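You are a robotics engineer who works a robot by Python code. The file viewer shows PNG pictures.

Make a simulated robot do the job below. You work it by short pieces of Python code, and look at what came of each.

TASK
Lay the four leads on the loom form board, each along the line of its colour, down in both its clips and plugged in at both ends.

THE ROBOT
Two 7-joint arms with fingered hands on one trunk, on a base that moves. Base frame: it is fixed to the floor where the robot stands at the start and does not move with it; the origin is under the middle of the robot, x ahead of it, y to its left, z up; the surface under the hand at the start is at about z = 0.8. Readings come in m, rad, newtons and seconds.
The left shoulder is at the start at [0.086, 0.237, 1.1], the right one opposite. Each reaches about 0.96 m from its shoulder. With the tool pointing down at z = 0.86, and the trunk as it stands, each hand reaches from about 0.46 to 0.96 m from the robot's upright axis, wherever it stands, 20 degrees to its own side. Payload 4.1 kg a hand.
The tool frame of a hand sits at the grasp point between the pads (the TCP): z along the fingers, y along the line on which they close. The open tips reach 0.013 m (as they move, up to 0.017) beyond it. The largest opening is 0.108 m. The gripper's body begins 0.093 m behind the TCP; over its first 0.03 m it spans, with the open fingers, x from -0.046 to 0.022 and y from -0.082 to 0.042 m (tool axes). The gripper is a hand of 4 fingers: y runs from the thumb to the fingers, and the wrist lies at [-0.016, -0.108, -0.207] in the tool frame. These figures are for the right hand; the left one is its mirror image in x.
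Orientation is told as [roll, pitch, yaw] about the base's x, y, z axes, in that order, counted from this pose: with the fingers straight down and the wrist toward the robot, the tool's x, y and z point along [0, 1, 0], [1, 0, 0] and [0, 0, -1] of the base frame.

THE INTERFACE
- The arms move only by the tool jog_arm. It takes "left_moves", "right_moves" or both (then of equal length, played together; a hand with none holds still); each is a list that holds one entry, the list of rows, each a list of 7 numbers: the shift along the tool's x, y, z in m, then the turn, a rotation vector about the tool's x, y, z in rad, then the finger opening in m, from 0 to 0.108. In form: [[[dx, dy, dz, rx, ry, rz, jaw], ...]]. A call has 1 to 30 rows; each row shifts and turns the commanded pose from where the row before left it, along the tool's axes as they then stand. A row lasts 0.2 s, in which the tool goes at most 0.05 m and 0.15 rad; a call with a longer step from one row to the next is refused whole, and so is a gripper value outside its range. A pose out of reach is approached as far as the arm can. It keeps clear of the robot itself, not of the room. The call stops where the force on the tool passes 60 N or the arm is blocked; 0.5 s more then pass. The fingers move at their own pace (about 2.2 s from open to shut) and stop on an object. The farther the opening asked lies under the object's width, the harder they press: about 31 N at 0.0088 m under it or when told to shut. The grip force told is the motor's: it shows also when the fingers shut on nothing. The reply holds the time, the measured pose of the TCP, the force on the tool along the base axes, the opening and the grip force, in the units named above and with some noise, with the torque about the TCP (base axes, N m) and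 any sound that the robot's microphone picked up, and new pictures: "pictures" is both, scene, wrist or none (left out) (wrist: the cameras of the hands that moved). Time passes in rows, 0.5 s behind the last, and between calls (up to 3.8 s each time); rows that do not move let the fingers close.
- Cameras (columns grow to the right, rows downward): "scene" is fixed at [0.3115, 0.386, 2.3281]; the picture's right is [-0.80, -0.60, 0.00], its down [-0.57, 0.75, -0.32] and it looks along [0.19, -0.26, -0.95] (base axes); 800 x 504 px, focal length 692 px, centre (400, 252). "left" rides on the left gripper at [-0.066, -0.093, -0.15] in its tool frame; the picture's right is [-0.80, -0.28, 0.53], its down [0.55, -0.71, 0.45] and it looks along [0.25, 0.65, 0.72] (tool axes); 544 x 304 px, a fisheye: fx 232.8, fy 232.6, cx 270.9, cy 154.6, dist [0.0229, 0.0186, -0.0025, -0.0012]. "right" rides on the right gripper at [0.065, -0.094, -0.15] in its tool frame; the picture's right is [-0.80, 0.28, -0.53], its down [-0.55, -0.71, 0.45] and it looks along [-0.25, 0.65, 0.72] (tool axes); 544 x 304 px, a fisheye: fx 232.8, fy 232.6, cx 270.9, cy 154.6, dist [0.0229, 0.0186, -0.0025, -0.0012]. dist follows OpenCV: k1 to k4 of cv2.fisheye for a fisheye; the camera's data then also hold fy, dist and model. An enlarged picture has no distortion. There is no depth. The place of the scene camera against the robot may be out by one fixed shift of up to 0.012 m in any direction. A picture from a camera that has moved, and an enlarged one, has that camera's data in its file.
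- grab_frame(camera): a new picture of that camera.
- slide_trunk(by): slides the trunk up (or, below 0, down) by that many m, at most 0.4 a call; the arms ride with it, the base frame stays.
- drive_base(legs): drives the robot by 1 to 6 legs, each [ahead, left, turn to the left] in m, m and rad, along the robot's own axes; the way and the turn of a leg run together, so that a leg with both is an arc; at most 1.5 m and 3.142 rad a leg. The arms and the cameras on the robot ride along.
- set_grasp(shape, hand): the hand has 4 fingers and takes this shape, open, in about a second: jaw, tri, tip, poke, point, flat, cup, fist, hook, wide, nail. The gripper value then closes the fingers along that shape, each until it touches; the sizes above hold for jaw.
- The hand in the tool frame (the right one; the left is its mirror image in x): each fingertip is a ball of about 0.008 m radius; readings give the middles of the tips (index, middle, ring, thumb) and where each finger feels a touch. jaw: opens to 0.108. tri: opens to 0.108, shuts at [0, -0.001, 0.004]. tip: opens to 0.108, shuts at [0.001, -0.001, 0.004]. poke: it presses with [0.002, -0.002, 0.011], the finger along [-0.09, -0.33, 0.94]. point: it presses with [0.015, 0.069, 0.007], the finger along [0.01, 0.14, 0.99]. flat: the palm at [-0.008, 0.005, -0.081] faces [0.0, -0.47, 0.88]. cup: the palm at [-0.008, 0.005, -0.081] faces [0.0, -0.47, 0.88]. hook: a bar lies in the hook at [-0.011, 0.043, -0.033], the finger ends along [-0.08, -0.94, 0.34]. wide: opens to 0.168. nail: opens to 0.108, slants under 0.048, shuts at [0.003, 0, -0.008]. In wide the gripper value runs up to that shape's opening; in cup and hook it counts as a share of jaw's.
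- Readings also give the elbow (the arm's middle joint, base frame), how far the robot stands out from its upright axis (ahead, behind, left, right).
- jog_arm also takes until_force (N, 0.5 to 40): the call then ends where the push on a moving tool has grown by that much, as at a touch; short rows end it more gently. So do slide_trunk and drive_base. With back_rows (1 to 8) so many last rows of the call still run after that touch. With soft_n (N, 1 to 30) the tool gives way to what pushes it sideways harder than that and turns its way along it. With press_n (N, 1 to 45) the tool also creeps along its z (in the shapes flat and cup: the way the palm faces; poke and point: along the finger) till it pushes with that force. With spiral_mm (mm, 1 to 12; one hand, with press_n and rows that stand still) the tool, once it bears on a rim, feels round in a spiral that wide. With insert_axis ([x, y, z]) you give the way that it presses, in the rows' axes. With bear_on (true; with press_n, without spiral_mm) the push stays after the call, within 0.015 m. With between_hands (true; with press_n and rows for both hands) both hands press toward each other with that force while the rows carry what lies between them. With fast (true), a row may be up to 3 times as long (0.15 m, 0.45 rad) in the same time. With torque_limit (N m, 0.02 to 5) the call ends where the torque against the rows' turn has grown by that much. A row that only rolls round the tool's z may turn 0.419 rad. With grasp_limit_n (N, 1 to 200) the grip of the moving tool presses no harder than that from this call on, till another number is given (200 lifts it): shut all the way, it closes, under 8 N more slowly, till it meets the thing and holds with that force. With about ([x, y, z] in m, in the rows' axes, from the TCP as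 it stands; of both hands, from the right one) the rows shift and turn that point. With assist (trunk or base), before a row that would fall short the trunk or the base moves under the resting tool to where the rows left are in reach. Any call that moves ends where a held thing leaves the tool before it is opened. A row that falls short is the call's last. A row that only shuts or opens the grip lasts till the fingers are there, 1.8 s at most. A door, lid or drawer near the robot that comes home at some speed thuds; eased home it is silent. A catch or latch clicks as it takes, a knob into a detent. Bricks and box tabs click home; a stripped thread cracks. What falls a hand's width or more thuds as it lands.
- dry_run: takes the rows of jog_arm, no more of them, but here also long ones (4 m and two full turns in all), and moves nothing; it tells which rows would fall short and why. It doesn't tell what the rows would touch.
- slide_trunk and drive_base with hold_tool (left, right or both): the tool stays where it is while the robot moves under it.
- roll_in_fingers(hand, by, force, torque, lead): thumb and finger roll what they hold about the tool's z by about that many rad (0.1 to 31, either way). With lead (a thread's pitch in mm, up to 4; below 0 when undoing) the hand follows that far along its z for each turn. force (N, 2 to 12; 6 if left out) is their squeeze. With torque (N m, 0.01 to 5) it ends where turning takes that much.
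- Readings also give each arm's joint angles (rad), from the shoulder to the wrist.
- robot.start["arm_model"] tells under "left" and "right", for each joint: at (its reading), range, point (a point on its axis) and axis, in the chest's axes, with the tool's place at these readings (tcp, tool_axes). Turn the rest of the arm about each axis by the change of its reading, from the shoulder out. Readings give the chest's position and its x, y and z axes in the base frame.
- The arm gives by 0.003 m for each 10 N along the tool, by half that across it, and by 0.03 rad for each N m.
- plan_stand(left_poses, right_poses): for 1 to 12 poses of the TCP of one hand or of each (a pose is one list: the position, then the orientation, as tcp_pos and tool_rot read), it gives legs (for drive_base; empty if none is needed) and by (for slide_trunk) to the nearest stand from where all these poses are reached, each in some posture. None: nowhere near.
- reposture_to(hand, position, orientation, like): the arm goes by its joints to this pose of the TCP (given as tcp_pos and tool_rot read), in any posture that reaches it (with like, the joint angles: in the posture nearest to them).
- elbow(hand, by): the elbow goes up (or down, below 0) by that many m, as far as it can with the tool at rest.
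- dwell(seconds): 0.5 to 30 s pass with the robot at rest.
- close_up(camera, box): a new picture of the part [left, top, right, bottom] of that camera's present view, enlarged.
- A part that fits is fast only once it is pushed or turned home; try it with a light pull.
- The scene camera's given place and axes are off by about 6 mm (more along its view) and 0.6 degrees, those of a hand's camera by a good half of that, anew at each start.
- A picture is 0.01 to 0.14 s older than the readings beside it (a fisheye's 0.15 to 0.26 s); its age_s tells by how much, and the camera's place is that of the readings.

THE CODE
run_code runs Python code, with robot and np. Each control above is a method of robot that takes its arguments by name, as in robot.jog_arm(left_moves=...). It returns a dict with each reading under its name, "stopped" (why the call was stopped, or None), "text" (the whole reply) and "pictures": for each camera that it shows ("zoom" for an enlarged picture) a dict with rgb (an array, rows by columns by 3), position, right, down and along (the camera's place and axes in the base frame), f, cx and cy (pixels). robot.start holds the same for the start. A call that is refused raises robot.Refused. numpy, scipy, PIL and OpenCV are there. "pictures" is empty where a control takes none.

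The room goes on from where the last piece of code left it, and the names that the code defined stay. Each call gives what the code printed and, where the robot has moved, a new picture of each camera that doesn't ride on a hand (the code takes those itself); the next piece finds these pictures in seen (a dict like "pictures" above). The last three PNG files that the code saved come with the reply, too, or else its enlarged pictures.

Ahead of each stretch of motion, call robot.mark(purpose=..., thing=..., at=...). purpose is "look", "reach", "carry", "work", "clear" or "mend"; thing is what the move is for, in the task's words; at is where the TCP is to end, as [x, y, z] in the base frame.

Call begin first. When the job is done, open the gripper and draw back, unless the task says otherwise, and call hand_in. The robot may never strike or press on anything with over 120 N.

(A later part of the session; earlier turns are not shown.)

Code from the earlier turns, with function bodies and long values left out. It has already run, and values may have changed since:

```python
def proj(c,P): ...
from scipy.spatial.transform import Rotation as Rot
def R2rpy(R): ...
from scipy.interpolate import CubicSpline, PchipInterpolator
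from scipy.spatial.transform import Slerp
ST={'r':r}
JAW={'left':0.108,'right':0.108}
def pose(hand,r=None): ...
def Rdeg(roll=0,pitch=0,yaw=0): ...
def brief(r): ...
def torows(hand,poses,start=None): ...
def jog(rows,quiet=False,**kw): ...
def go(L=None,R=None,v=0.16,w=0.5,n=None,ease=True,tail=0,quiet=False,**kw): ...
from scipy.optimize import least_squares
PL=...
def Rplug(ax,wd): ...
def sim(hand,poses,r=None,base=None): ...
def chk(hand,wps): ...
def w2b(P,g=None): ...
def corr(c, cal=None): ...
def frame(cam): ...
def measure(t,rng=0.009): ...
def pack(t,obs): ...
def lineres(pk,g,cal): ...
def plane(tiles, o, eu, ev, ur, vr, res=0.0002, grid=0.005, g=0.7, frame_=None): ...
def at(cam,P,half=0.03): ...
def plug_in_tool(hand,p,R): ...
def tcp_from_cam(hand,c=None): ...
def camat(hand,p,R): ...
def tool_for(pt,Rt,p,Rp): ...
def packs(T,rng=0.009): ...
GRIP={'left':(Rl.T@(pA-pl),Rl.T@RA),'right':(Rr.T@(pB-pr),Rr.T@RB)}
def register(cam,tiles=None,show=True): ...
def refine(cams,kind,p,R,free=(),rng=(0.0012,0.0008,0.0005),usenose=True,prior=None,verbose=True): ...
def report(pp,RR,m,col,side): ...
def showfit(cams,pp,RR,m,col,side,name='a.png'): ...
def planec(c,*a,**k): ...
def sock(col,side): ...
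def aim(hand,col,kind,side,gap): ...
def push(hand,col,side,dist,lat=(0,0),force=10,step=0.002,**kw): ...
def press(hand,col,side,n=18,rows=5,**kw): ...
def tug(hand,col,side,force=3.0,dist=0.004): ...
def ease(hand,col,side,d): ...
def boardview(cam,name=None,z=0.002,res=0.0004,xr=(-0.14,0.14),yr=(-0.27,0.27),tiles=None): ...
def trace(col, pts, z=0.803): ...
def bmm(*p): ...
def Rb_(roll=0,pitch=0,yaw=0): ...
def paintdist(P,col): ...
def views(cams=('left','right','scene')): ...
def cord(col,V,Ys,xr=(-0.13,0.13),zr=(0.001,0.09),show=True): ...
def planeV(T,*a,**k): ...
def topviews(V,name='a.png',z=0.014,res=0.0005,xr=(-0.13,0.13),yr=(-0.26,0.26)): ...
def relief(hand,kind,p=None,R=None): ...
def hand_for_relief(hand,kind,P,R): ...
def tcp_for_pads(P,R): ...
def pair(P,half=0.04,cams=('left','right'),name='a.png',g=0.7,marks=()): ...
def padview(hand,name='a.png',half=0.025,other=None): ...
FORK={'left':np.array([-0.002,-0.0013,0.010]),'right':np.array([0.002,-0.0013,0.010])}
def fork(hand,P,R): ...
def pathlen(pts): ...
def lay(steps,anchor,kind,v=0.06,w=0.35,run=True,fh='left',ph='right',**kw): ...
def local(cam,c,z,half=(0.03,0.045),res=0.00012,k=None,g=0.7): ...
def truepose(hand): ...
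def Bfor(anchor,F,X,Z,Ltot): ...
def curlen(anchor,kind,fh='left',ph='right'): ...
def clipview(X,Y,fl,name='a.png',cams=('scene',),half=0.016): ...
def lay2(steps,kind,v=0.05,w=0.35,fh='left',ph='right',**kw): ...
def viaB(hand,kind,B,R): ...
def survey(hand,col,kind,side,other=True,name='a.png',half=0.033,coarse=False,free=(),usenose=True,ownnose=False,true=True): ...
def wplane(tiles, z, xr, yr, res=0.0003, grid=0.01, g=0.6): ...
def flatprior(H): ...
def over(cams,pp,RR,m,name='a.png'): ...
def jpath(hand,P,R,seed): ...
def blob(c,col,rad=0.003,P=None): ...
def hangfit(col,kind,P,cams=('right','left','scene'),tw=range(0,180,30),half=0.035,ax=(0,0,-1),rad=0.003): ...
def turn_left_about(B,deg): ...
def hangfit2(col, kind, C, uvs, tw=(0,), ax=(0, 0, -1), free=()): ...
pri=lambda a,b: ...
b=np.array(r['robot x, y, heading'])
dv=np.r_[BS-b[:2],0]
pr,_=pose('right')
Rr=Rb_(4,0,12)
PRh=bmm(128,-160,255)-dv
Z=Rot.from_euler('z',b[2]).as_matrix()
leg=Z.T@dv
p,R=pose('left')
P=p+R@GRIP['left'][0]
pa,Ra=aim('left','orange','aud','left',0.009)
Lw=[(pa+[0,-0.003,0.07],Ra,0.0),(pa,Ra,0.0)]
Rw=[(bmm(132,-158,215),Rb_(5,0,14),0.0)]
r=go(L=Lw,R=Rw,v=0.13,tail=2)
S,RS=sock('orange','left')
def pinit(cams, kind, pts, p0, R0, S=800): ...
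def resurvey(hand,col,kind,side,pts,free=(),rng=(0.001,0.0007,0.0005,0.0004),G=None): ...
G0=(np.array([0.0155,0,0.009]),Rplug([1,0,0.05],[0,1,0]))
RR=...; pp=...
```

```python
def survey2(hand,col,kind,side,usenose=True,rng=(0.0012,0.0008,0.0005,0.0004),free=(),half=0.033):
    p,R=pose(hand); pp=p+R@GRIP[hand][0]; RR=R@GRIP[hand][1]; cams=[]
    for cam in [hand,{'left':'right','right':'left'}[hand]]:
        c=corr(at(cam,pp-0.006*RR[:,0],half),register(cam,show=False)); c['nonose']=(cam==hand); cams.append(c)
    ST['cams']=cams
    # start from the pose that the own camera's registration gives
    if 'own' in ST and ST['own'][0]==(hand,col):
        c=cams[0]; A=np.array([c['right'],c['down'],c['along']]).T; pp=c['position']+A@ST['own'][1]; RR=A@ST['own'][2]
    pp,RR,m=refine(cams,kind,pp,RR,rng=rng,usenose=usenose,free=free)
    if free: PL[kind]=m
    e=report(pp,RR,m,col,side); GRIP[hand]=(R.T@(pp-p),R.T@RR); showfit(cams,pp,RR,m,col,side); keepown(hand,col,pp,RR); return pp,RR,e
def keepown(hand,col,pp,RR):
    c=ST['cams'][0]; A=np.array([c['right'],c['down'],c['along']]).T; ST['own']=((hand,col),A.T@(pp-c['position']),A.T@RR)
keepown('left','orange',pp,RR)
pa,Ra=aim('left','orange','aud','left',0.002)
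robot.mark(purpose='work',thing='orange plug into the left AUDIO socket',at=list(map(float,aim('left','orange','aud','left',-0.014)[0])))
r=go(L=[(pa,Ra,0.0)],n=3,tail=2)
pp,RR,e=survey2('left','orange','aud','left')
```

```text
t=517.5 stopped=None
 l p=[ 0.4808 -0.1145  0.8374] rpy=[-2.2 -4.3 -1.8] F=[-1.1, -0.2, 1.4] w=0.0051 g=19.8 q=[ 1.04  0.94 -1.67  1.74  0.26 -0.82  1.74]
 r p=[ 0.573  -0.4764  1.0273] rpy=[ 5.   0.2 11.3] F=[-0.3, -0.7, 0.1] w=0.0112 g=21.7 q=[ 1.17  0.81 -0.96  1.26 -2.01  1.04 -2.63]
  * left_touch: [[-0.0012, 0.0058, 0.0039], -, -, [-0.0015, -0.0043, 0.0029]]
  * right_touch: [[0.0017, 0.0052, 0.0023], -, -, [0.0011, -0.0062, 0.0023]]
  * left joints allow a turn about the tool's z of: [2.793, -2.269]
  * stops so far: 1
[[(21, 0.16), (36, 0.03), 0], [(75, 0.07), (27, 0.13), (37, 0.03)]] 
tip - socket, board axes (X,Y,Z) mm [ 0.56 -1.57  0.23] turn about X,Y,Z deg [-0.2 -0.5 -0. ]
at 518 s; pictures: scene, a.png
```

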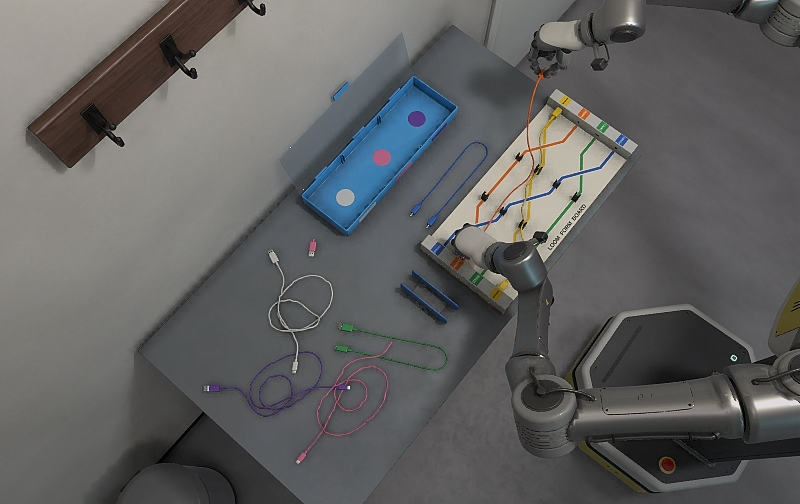

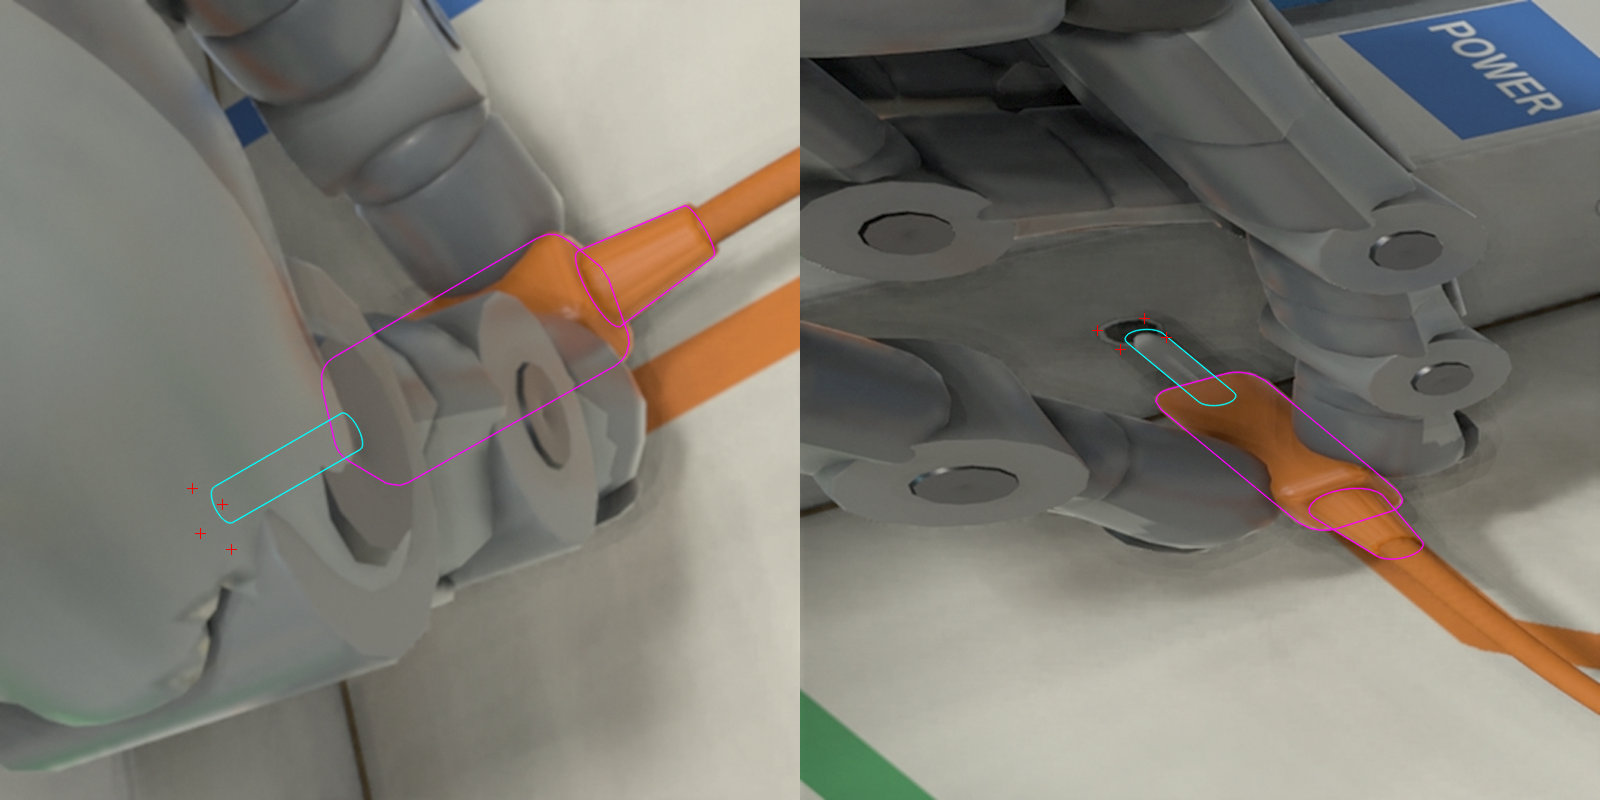

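```python
r=push('left','orange','left',0.018,lat=(-0.0005,-0.0001),force=8)
pp,RR,e=survey2('left','orange','aud','left',usenose=False)
```

```text
t=520.1 stopped=stopped in row 9 (left hand): the force on the tool changed by as much as was asked; the commanded pose now lies on the row's line, as far along as the tool got
 l p=[ 0.4801 -0.1032  0.8363] rpy=[-2.4 -4.3 -1.7] F=[0.6, -1.9, -0.3] w=0.0051 g=20.1 q=[ 1.03  0.96 -1.66  1.74  0.26 -0.8   1.73]
 r p=[ 0.5732 -0.4757  1.027 ] rpy=[ 5.   0.2 11.4] F=[0.3, 0.6, -0.3] w=0.0112 g=21.5 q=[ 1.17  0.81 -0.96  1.26 -2.01  1.04 -2.63]
  * left_touch: [[-0.0004, 0.0064, 0.004], -, -, [-0.0011, -0.0038, 0.0027]]
  * right_touch: [[0.001, 0.0054, 0.0022], -, -, [0.0014, -0.0063, 0.0021]]
  * left joints allow a turn about the tool's z of: [2.793, -2.269]
  * stops so far: 1
  * stopped in row 9 (left hand): the force on the tool changed by as much as was asked; the commanded pose now lies on the row's line, as far along as the tool got
moved (board axes) mm [-1.1 11.3 -1.1]
[[(24, 0.05), (37, 0.05), 0], [(80, 0.08), (25, 0.1), 0]] 
tip - socket, board axes (X,Y,Z) mm [0.21 8.98 1.  ] turn about X,Y,Z deg [ 0.4 -2.6 -1. ]
at 520 s; pictures: scene, a.png
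```

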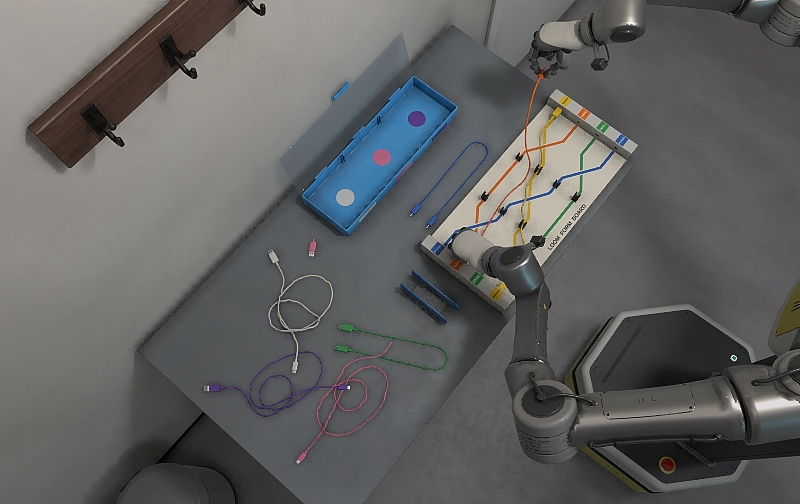

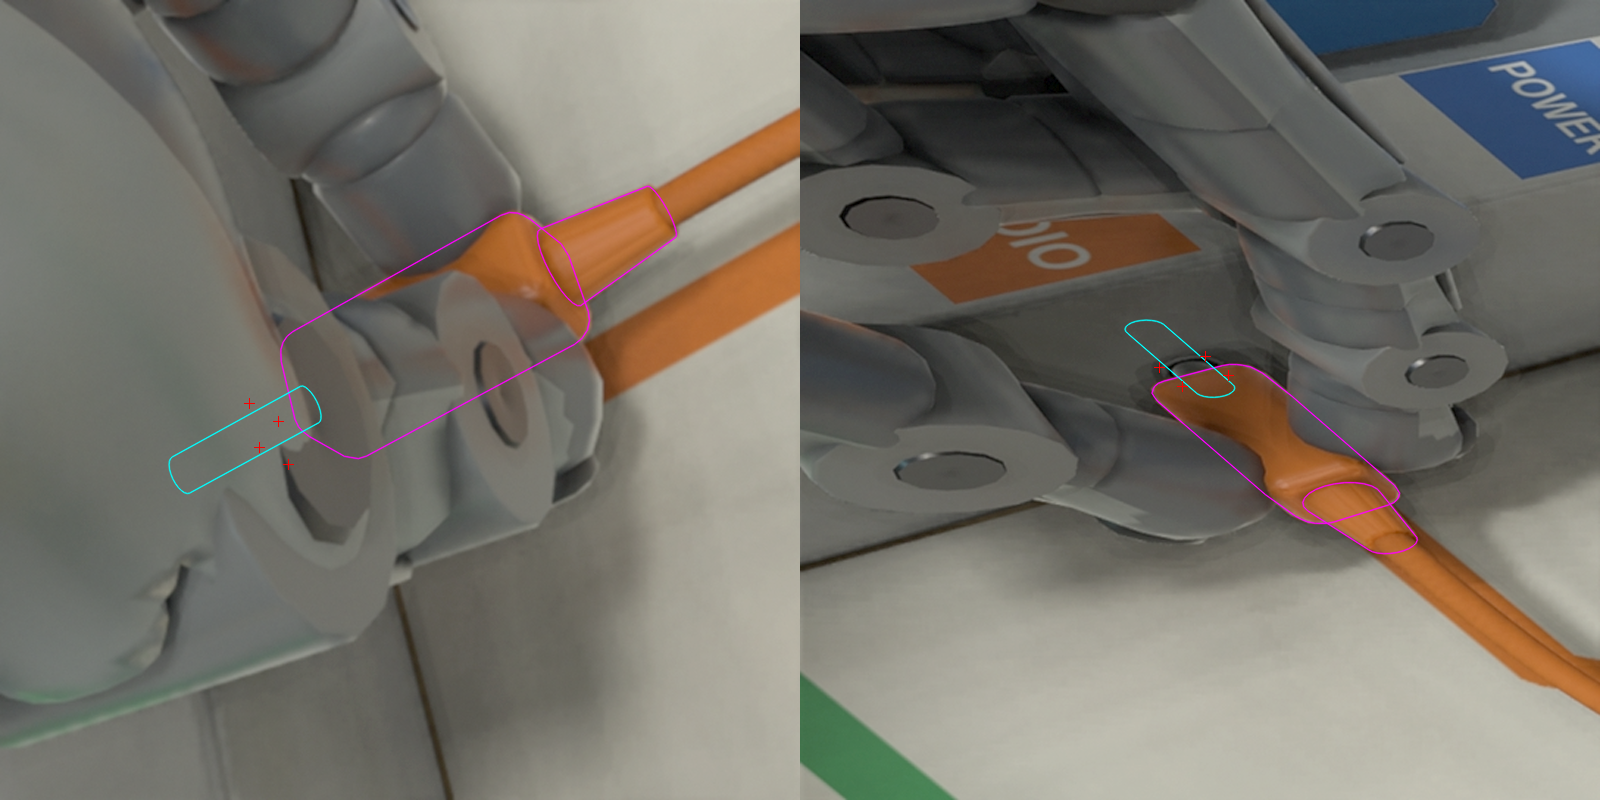

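```python
r=press('left','orange','left',n=16,rows=5)
pp,RR,e=survey2('left','orange','aud','left',usenose=False)
```

```text
t=521.9 stopped=None
 l p=[ 0.4807 -0.097   0.8378] rpy=[-2.5 -4.4 -2. ] F=[0.4, -10.7, -0.5] w=0.0051 g=20.6 q=[ 1.02  0.98 -1.66  1.74  0.25 -0.78  1.72]
 r p=[ 0.5732 -0.4791  1.0265] rpy=[ 5.   0.1 11.3] F=[0.0, 0.0, -0.3] w=0.0112 g=22.1 q=[ 1.17  0.81 -0.96  1.26 -2.01  1.04 -2.63]
  * left_touch: [[-0.001, 0.0056, 0.0042], -, -, [-0.0012, -0.0038, 0.0031]]
  * right_touch: [[0.0005, 0.0041, 0.002], -, -, [0.001, -0.006, 0.0018]]
  * left joints allow a turn about the tool's z of: [2.618, -2.269]
  * heard: snap
  * stops so far: 1
moved (board axes) mm [0.4 6.2 1.5] [0.51, -9.5, 0.29]
[[(27, 0.02), (37, 0.09), 0], [(83, 0.07), (24, 0.06), 0]] 
tip - socket, board axes (X,Y,Z) mm [ 0.32 13.57  0.44] turn about X,Y,Z deg [-2.2 -1.6 -0.9]
at 522 s; pictures: scene, a.png
```

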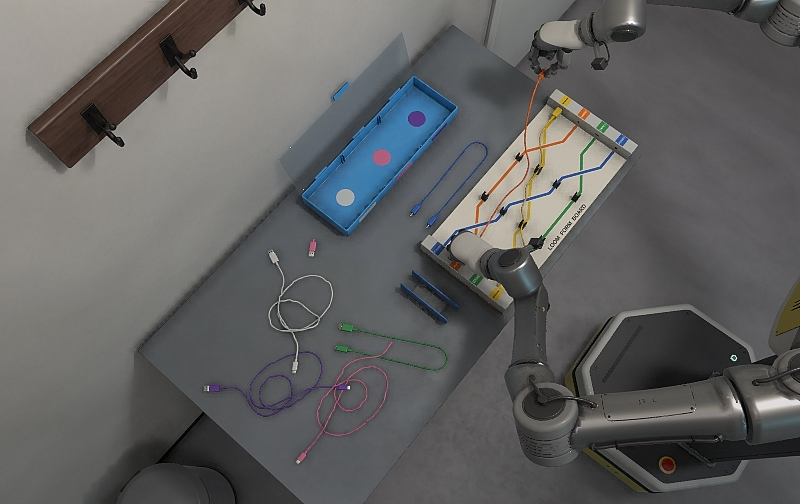

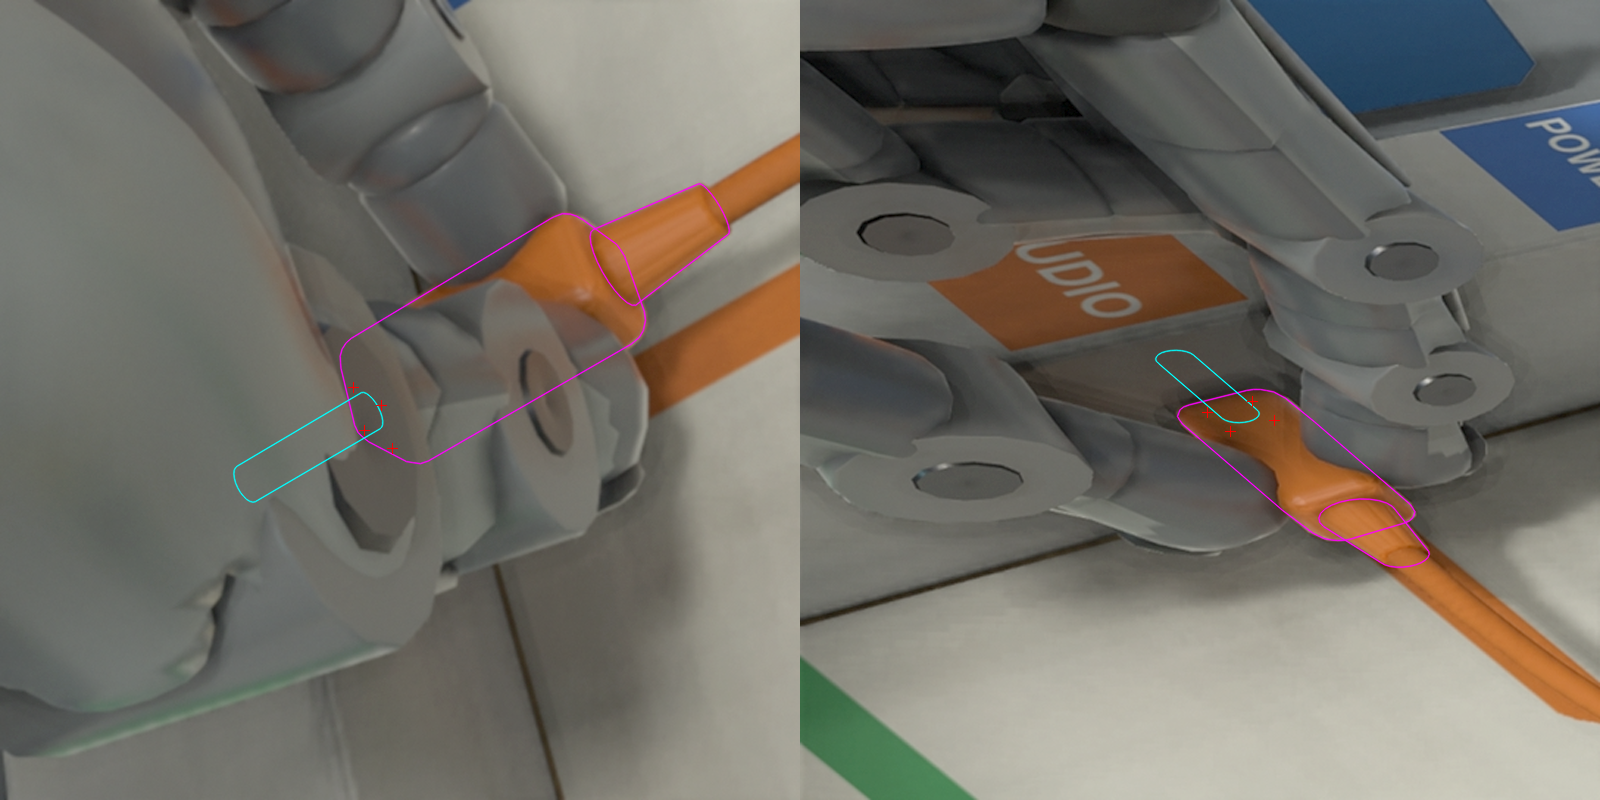

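```python
r=ease('left','orange','left',0.0056)
pp,RR,e=survey2('left','orange','aud','left',usenose=False)
```

```text
t=523.2 stopped=None
 l p=[ 0.4807 -0.0978  0.838 ] rpy=[-2.3 -4.3 -1.8] F=[0.5, -3.5, 1.7] w=0.0051 g=19.8 q=[ 1.02  0.97 -1.66  1.74  0.26 -0.8   1.72]
 r p=[ 0.5737 -0.4766  1.0265] rpy=[ 5.   0.2 11.3] F=[-0.2, -0.2, -0.7] w=0.0112 g=22.4 q=[ 1.17  0.81 -0.96  1.26 -2.01  1.04 -2.63]
  * left_touch: [[-0.0013, 0.006, 0.0046], -, -, [-0.0001, -0.0042, 0.0026]]
  * right_touch: [[0.0006, 0.0057, 0.0018], -, -, [0.001, -0.0062, 0.002]]
  * left joints allow a turn about the tool's z of: [2.618, -2.269]
  * stops so far: 1
moved (board axes) mm [ 0.  -0.8  0.2] mean force [0.66, -3.31, 0.32]
[[(26, 0.04), (37, 0.07), 0], [(74, 0.07), (25, 0.07), 0]] 
tip - socket, board axes (X,Y,Z) mm [ 0.28 13.62  0.67] turn about X,Y,Z deg [-0.3 -2.3 -1. ]
at 523 s; pictures: scene, a.png
```

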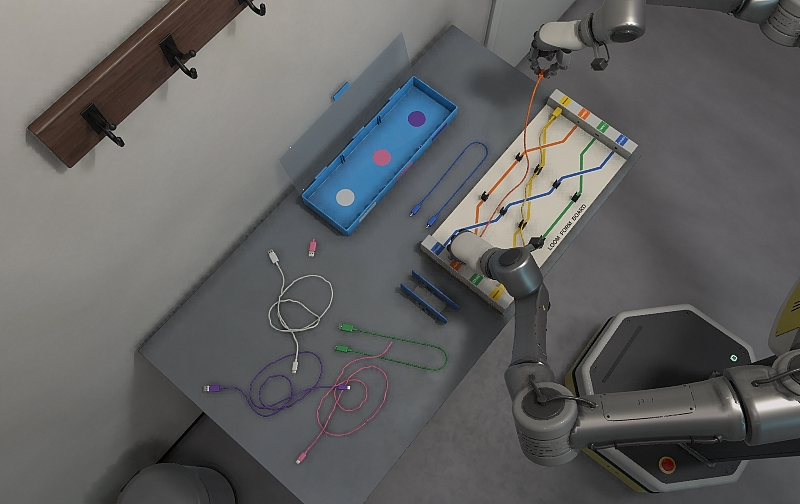

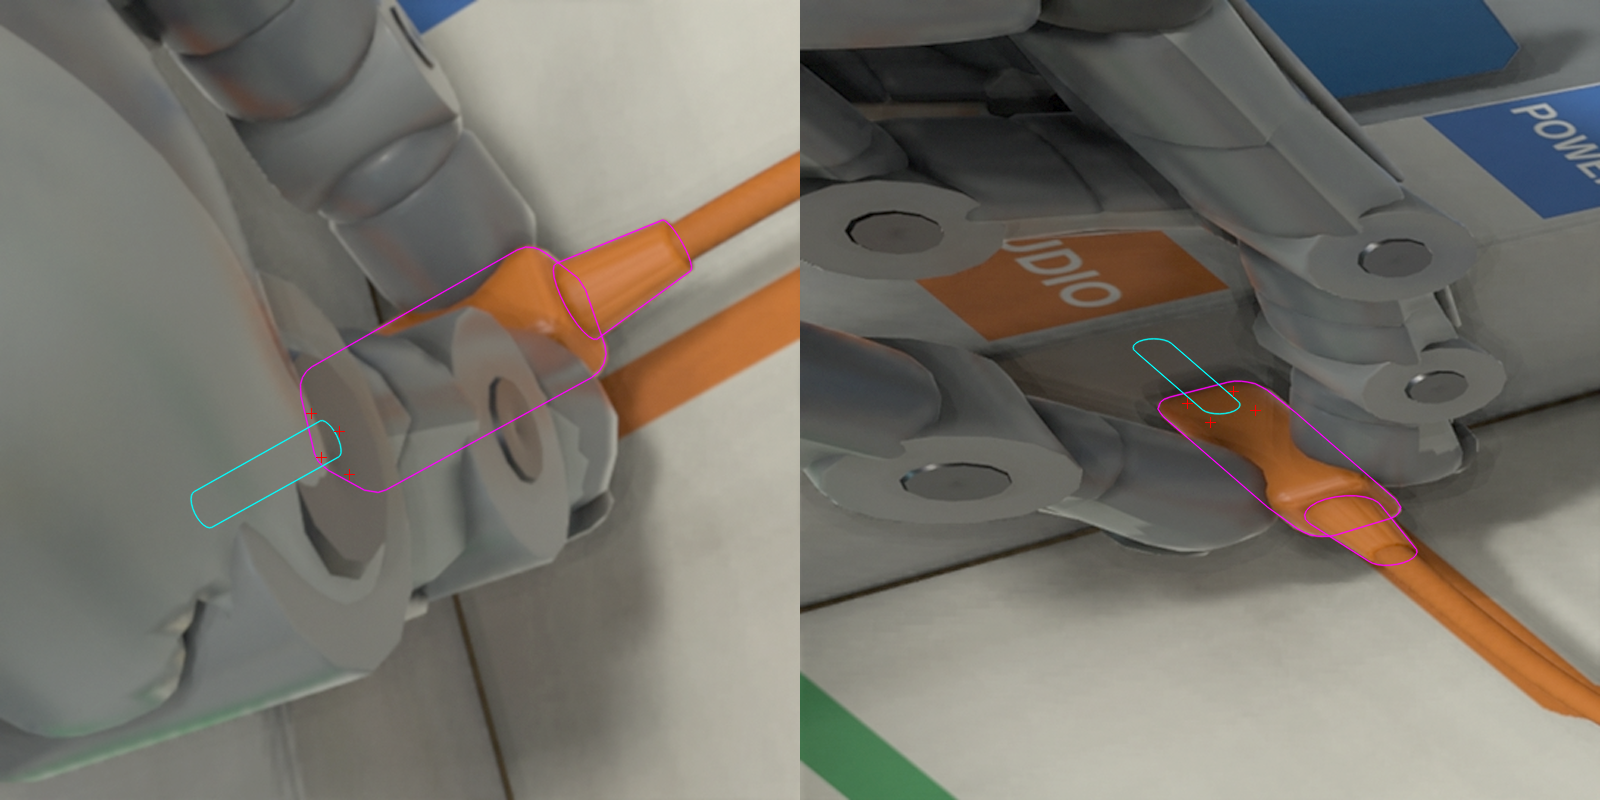

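```python
r=ease('left','orange','left',0.0042)
pp,RR,e=survey2('left','orange','aud','left',usenose=False)
V=views(); topviews(V,'b.png',z=0.03,xr=(-0.13,0.17))
```

```text
t=524.5 stopped=None
 l p=[ 0.4807 -0.0989  0.8368] rpy=[-2.2 -4.3 -1.5] F=[-1.3, 3.9, 0.9] w=0.0051 g=20.1 q=[ 1.02  0.96 -1.66  1.74  0.26 -0.8   1.72]
 r p=[ 0.5729 -0.4765  1.0273] rpy=[ 4.9  0.2 11.3] F=[0.0, 0.3, -0.4] w=0.0112 g=22.0 q=[ 1.17  0.81 -0.96  1.26 -2.01  1.04 -2.63]
  * left_touch: [[-0.0012, 0.0053, 0.004], -, -, [-0.0004, -0.0043, 0.0027]]
  * right_touch: [[0.0007, 0.0043, 0.0018], -, -, [0.0016, -0.006, 0.0017]]
  * left joints allow a turn about the tool's z of: [2.618, -2.269]
  * stops so far: 1
moved (board axes) mm [ 0.  -1.1 -1.2] mean force [0.49, 4.32, 0.98]
[[(22, 0.07), (37, 0.04), 0], [(73, 0.07), (26, 0.05), 0]] 
tip - socket, board axes (X,Y,Z) mm [ 0.1  13.68  0.84] turn about X,Y,Z deg [ 1.5 -0.2 -0.1]
at 525 s; pictures: scene, a.png, b.png
```

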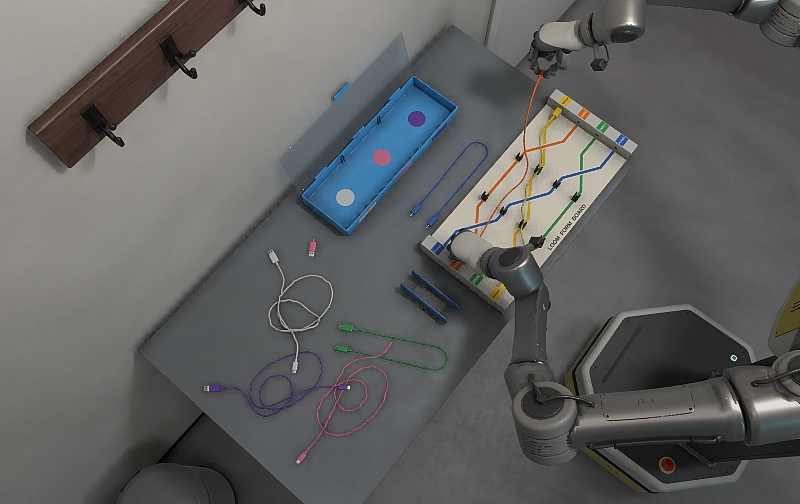

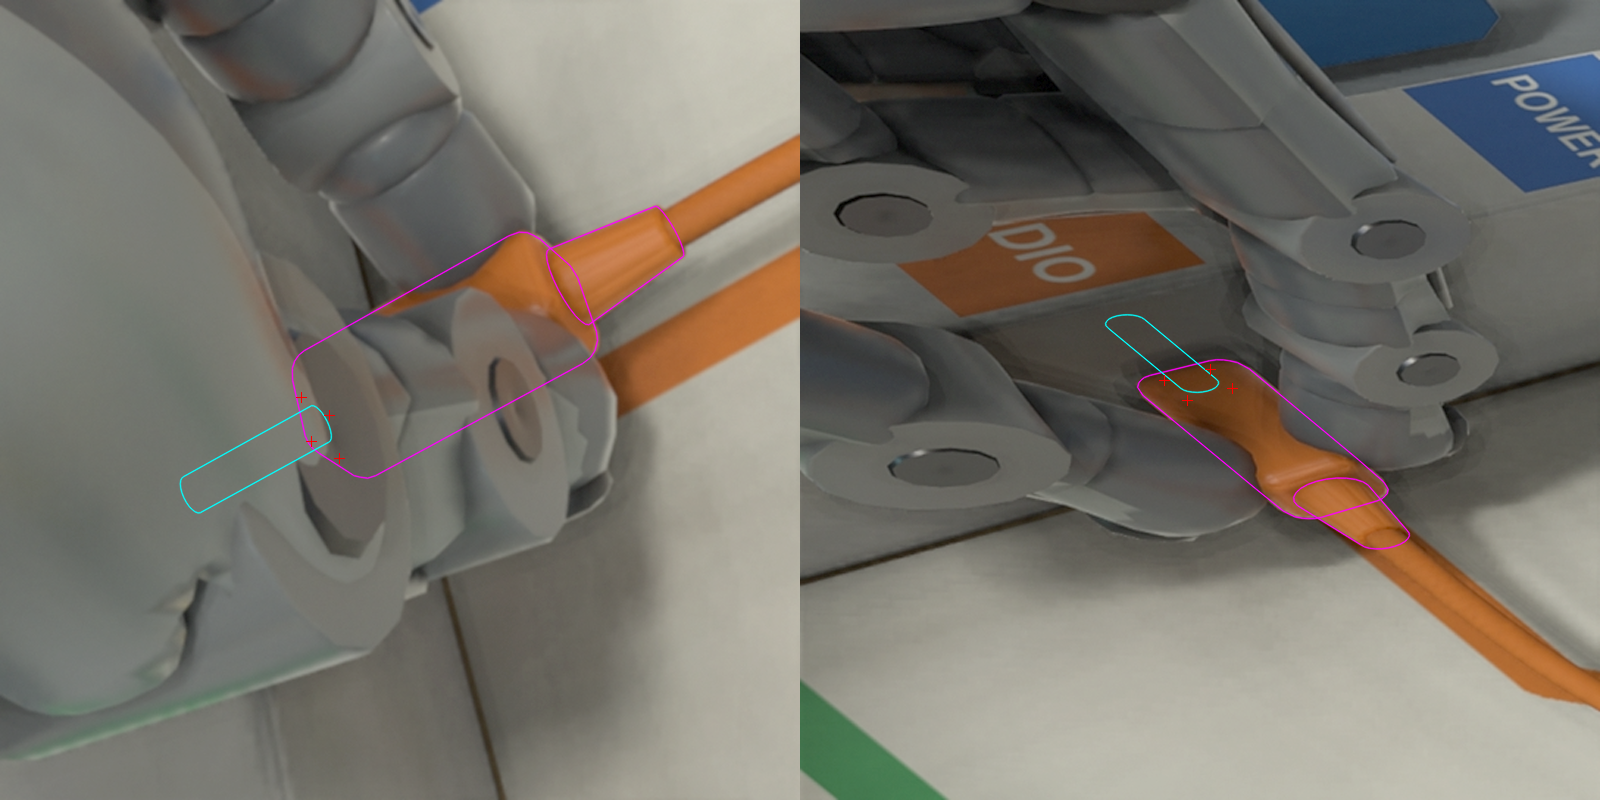

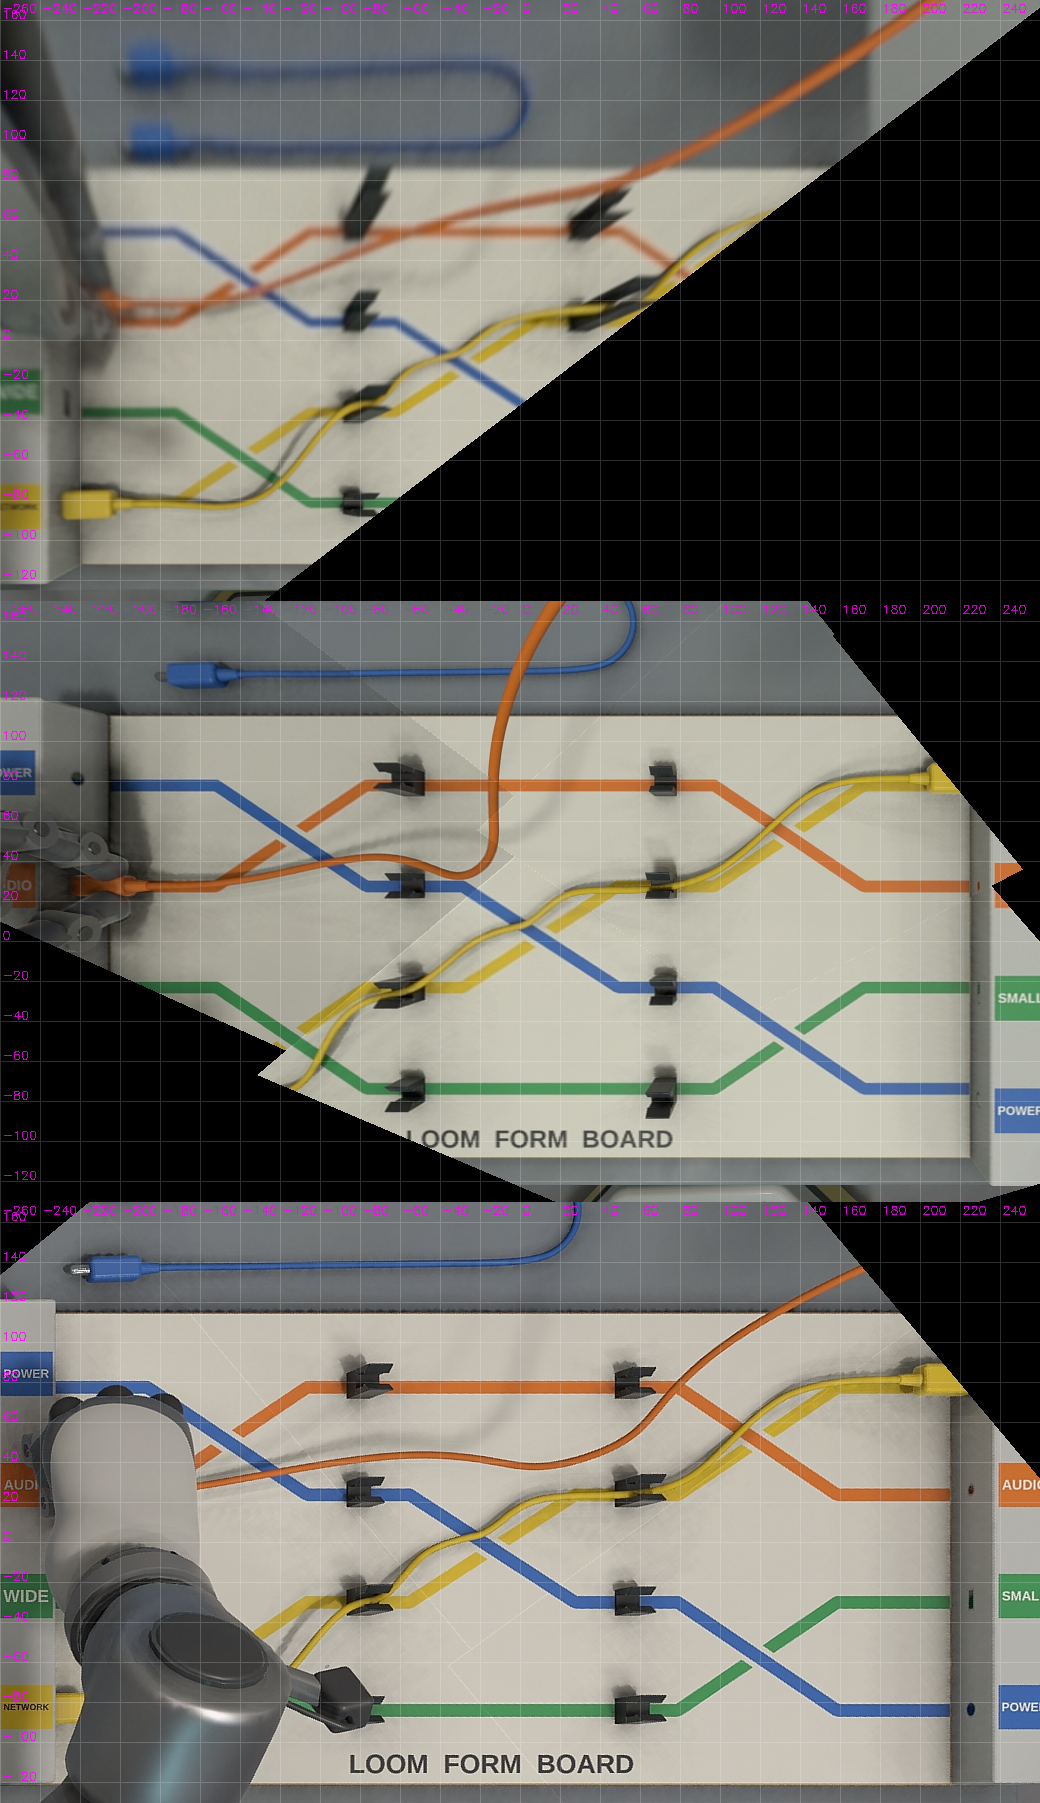

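```python
AO=[(27.6,197.5,17)]
FORK['left']=np.array([-0.001,-0.0005,0.0085]); FJ=0.001
def lay(steps,anchor,kind,v=0.06,w=0.35,run=True,fh='left',ph='right',jaws=None,tail=1,**kw):
    Lw=[];Rw=[]
    for i,(F,rf,B,rb) in enumerate(steps):
        Rf=Rb_(*rf); Rr=Rb_(*rb); Lw.append((fork(fh,bmm(*F),Rf),Rf)); Rw.append((hand_for_relief(ph,kind,bmm(*B),Rr),Rr))
    st={fh:pose(fh),ph:pose(ph)}; W={fh:Lw,ph:Rw}; d=[]
    for i in range(len(steps)):
        t=1e-3
        for h in W:
            a=st[h] if i==0 else W[h][i-1]; b=W[h][i]
            t=max(t,np.linalg.norm(b[0]-a[0])/v,np.linalg.norm(Rot.from_matrix(b[1]@a[1].T).as_rotvec())/w)
        d.append(t)
    s=np.r_[0,np.cumsum(d)]; n=int(np.ceil(s[-1]/0.2))+1; k=np.arange(n)+0.5; sp=np.minimum(1,np.minimum(k,n-k)/1.8); u=np.cumsum(sp)/sp.sum()*s[-1]; u[-1]=s[-1]
    P={}; J=[JAW[fh]]+list(jaws or [JAW[fh]]*len(steps))
    for h in W:
        fP=PchipInterpolator(s,np.array([st[h][0]]+[x[0] for x in W[h]])); fR=Slerp(s,Rot.from_matrix(np.array([st[h][1]]+[x[1] for x in W[h]])))
        P[h]=[(fP(x),fR(x).as_matrix(),float(np.interp(x,s,J)) if h==fh else 0.0) for x in u]
        o=sim(h,P[h]); print(h,'elbow %.2f margin %.2f err %.4f'%(min(x[2][2] for x in o),min(x[3] for x in o),max(x[1] for x in o)))
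    print('length',[round(pathlen([bmm(*a) for a in anchor]+[f[0]+f[1]@FORK[fh],relief(ph,kind,b[0],b[1])])*1e3) for f,b in zip([st[fh]]+P[fh],[st[ph]]+P[ph])])
    print('chord',[round(pathlen([bmm(*a) for a in anchor]+[relief(ph,kind,b[0],b[1])])*1e3) for b in [st[ph]]+P[ph]])
    rows={h:torows(h,P[h])+[[0,0,0,0,0,0,P[h][-1][2]]]*tail for h in P}
    if run: return jog(rows,**kw)
    print(robot.dry_run(**{h+'_moves':[x[:30]] for h,x in rows.items()})['text'].split('\n')[0])
def Bchord(A,X,Z,L): return (X,A[1]-np.sqrt(L**2-(X-A[0])**2-(Z-A[2])**2),Z)
p,R=pose('left'); F0=w2b(p+R@FORK['left'])*1e3
steps=[(F0+[0,-4,38],(-2,-3,2),(140,-160,195),(-3,0,14)),((60,120,80),(0,0,14),(165,-180,145),(-16,0,15)),((85,50,72),(0,0,22),Bchord(AO[0],185,105,438),(-26,0,16))]
lay(steps,AO,'aud',v=0.1,w=0.5,run=False,jaws=[0.026,0.01,FJ])
```

```text
left elbow 1.19 margin 0.69 err 0.0001
right elbow 1.21 margin 0.30 err 0.0001
length [437, 437, 446, 454, 449, 440, 433, 430, 430, 432, 435, 439, 440]
chord [403, 405, 411, 416, 417, 418, 419, 420, 423, 427, 432, 436, 438]
every row is in reach
at 525 s; pictures: scene
```

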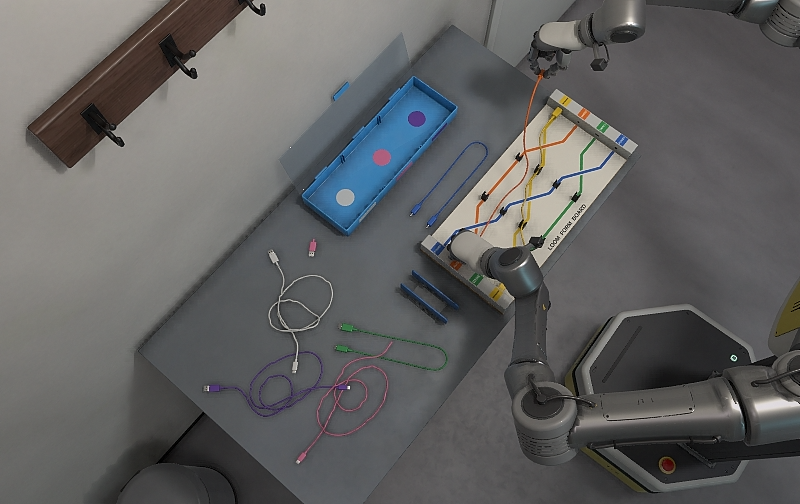

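```python
robot.mark(purpose='clear',thing='orange plug in the left AUDIO socket',at=list(map(float,p+[0,0,0.04])))
r=jog({'left':[[0,0,0,0,0,0,0.026]]},quiet=True); print(r['left_gripper_width'])
steps=[(F0+[0,-4,38],(-2,-3,2),Bchord(AO[0],138,205,420),(-3,0,14)),((60,120,85),(0,0,14),Bchord(AO[0],168,160,434),(-16,0,15)),((85,50,72),(0,0,22),Bchord(AO[0],185,105,440),(-26,0,16))]
robot.mark(purpose='reach',thing='orange lead above its first clip',at=list(map(float,fork('left',bmm(85,50,72),Rb_(0,0,22)))))
r=lay(steps,AO,'aud',v=0.1,w=0.5,jaws=[0.026,0.01,FJ],tail=3,grasp_limit_n=22)
print(r['left_fingertips'])
V=views(); topviews(V,'b.png',z=0.04,xr=(-0.03,0.2))
o=cord('orange',V,[170,140,110,90,74,62,48,30,10,-10,-30,-60,-90],xr=(0.0,0.17),zr=(0.01,0.11))
```

```text
0.0275
left elbow 1.19 margin 0.68 err 0.0001
right elbow 1.21 margin 0.29 err 0.0001
length [437, 438, 449, 459, 457, 451, 446, 443, 442, 442, 442, 442, 442]
chord [402, 406, 415, 421, 426, 428, 431, 433, 435, 437, 438, 440, 440]
t=530.4 stopped=None
 l p=[ 0.5342 -0.2704  0.892 ] rpy=[-0.3 -0.3 19.5] F=[-0.4, 0.5, 0.1] w=0.0000 g=21.7 q=[ 1.26  0.52 -1.6   1.52  0.67 -1.3   1.88]
 r p=[ 0.629  -0.5446  0.9244] rpy=[-26.    0.   13.6] F=[0.8, 0.1, -0.3] w=0.0113 g=21.9 q=[ 1.23  0.65 -1.21  1.02 -2.42  1.   -2.68]
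  * right_touch: [[0.0013, 0.0046, 0.0021], -, -, [0.0004, -0.0064, 0.0019]]
  * left joints allow a turn about the tool's z of: [1.222, -1.222]
  * right joints allow a turn about the tool's z of: [1.222, -0.175]
  * stops so far: 1
[[-0.0015, 0.0049, 0.0042], [0.0086, -0.0042, -0.0588], [0.0273, -0.0071, -0.0684], [-0.0019, -0.0049, 0.0029]]
Y 170 score 2.0 [(29.5, 55.3, 82.0)]
Y 140 score 1.4 [(40.1, 17.2, 84.0)]
Y 110 score 2.0 [(52.2, 20.1, 40.0)]
Y 90 score 2.0 [(60.3, 25.5, 64.0)]
Y 74 score 2.0 [(66.8, 28.3, 66.0)]
Y 62 score 2.0 [(71.1, 27.5, 34.0), (69.3, 36.6, 3.0)]
Y 48 score 1.4 [(79.4, 28.9, 114.0), (74.8, 20.2, 6.0)]
Y 30 score 1.4 [(72.6, 54.7, 57.0)]
Y 10 score 1.0 []
Y -10 score 1.0 []
Y -30 score 1.0 []
Y -60 score 2.0 [(121.1, 59.3, 70.0), (134.9, 36.7, 63.0)]
Y -90 score 2.0 [(136.9, 68.0, 65.0)]
at 530 s; pictures: scene, b.png
```

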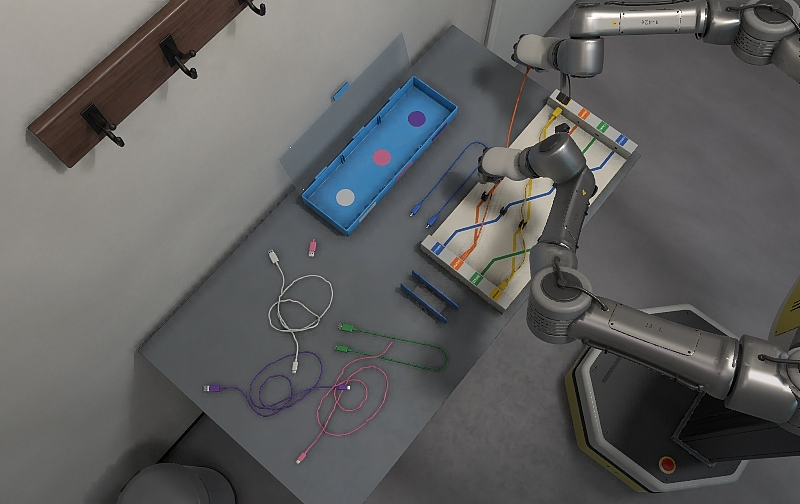

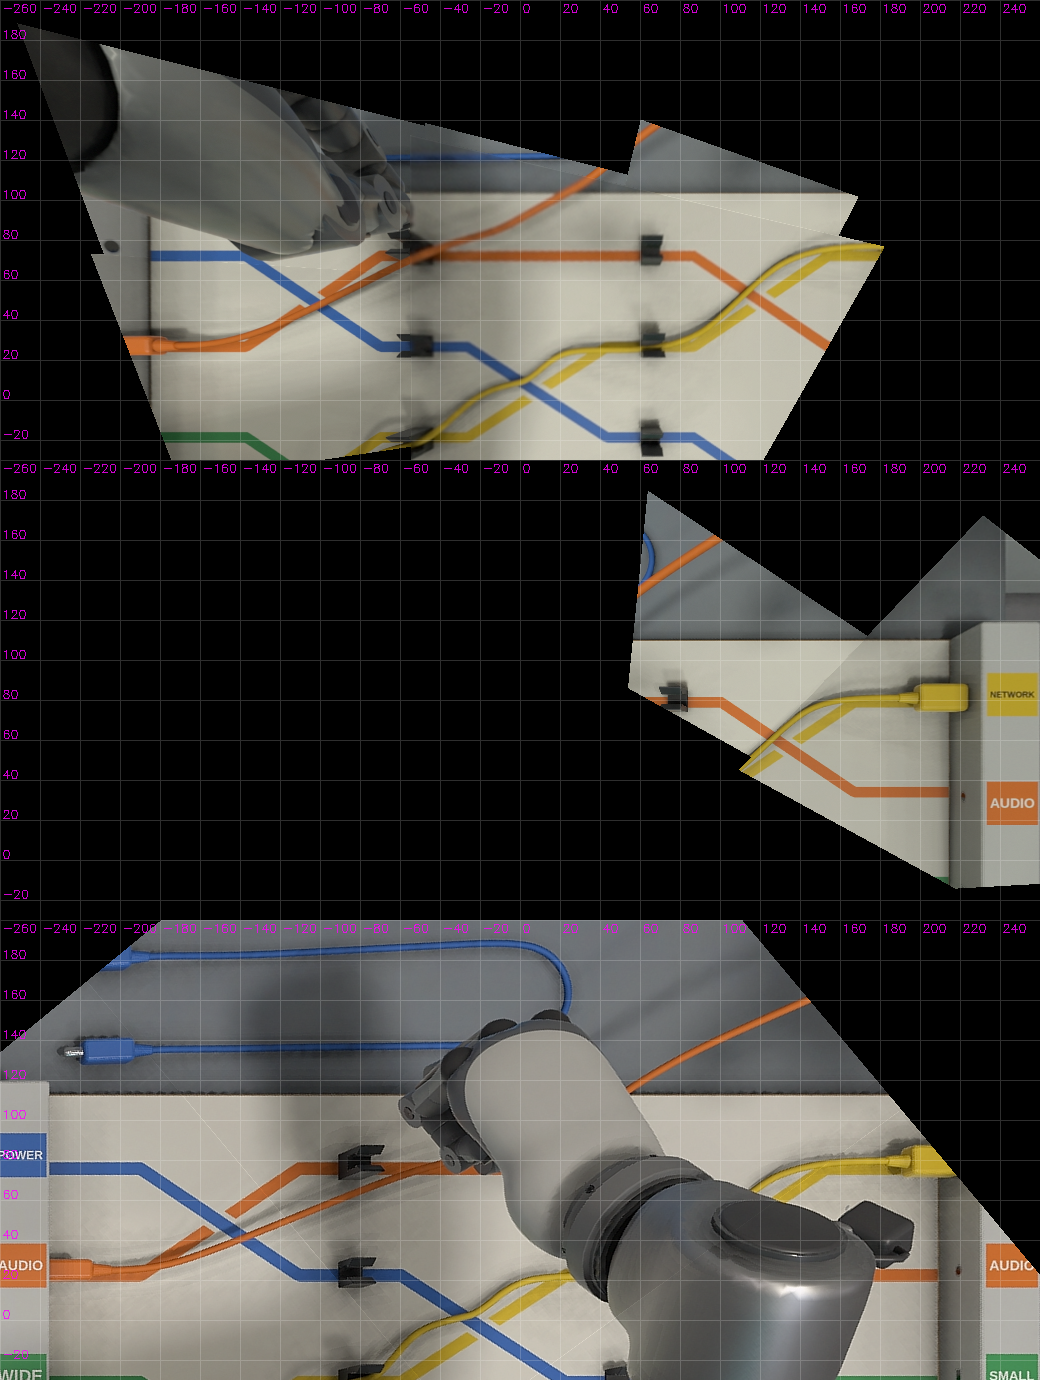

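```python
FJ=0.003
steps=[((88,48,72),(0,0,22),Bchord(AO[0],196,128,443.5),(-28,0,16))]
r=lay(steps,AO,'aud',v=0.05,w=0.5,jaws=[FJ],tail=2,grasp_limit_n=22)
print(r['left_fingertips'])
V=views(('left','scene')); topviews(V,'b.png',z=0.04,xr=(-0.03,0.2))
o=cord('orange',V,[170,140,110,90,74,62,48,30,10,-60,-90],xr=(0.0,0.17),zr=(0.01,0.11))
```

```text
left elbow 1.20 margin 0.72 err 0.0001
right elbow 1.21 margin 0.28 err 0.0001
length [442, 442, 443, 444, 444]
chord [440, 440, 442, 443, 443]
t=532.1 stopped=None
 l p=[ 0.535  -0.2695  0.8931] rpy=[ 0.4 -0.3 19.8] F=[0.4, -0.3, 1.0] w=0.0049 g=0.1 q=[ 1.27  0.52 -1.6   1.51  0.68 -1.31  1.87]
 r p=[ 0.6402 -0.5392  0.948 ] rpy=[-28.   -0.4  13.9] F=[-1.2, 1.1, -1.0] w=0.0113 g=22.2 q=[ 1.27  0.64 -1.22  1.   -2.42  1.03 -2.7 ]
  * right_touch: [[0.0009, 0.0041, 0.0021], -, -, [0.0004, -0.0064, 0.0017]]
  * left joints allow a turn about the tool's z of: [1.222, -1.047]
  * right joints allow a turn about the tool's z of: [1.222, -0.175]
  * stops so far: 1
[[0.0, 0.0089, 0.0036], [0.0089, -0.0037, -0.0524], [0.0273, -0.0087, -0.0602], [-0.0012, -0.0103, 0.0031]]
Y 170 score 2.0 [(31.8, 55.0, 12.0), (31.5, 48.5, 3.0)]
Y 140 score 2.0 [(45.6, 26.1, 47.0)]
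Y 110 score 2.0 [(58.9, 34.2, 52.0)]
Y 90 score 2.0 [(67.4, 39.7, 48.0)]
Y 74 score 1.4 [(73.5, 27.1, 29.0)]
Y 62 score 1.0 []
Y 48 score 1.0 []
Y 30 score 1.0 []
Y 10 score 1.0 []
Y -60 score 1.0 []
Y -90 score 1.0 []
at 532 s; pictures: scene, b.png
```

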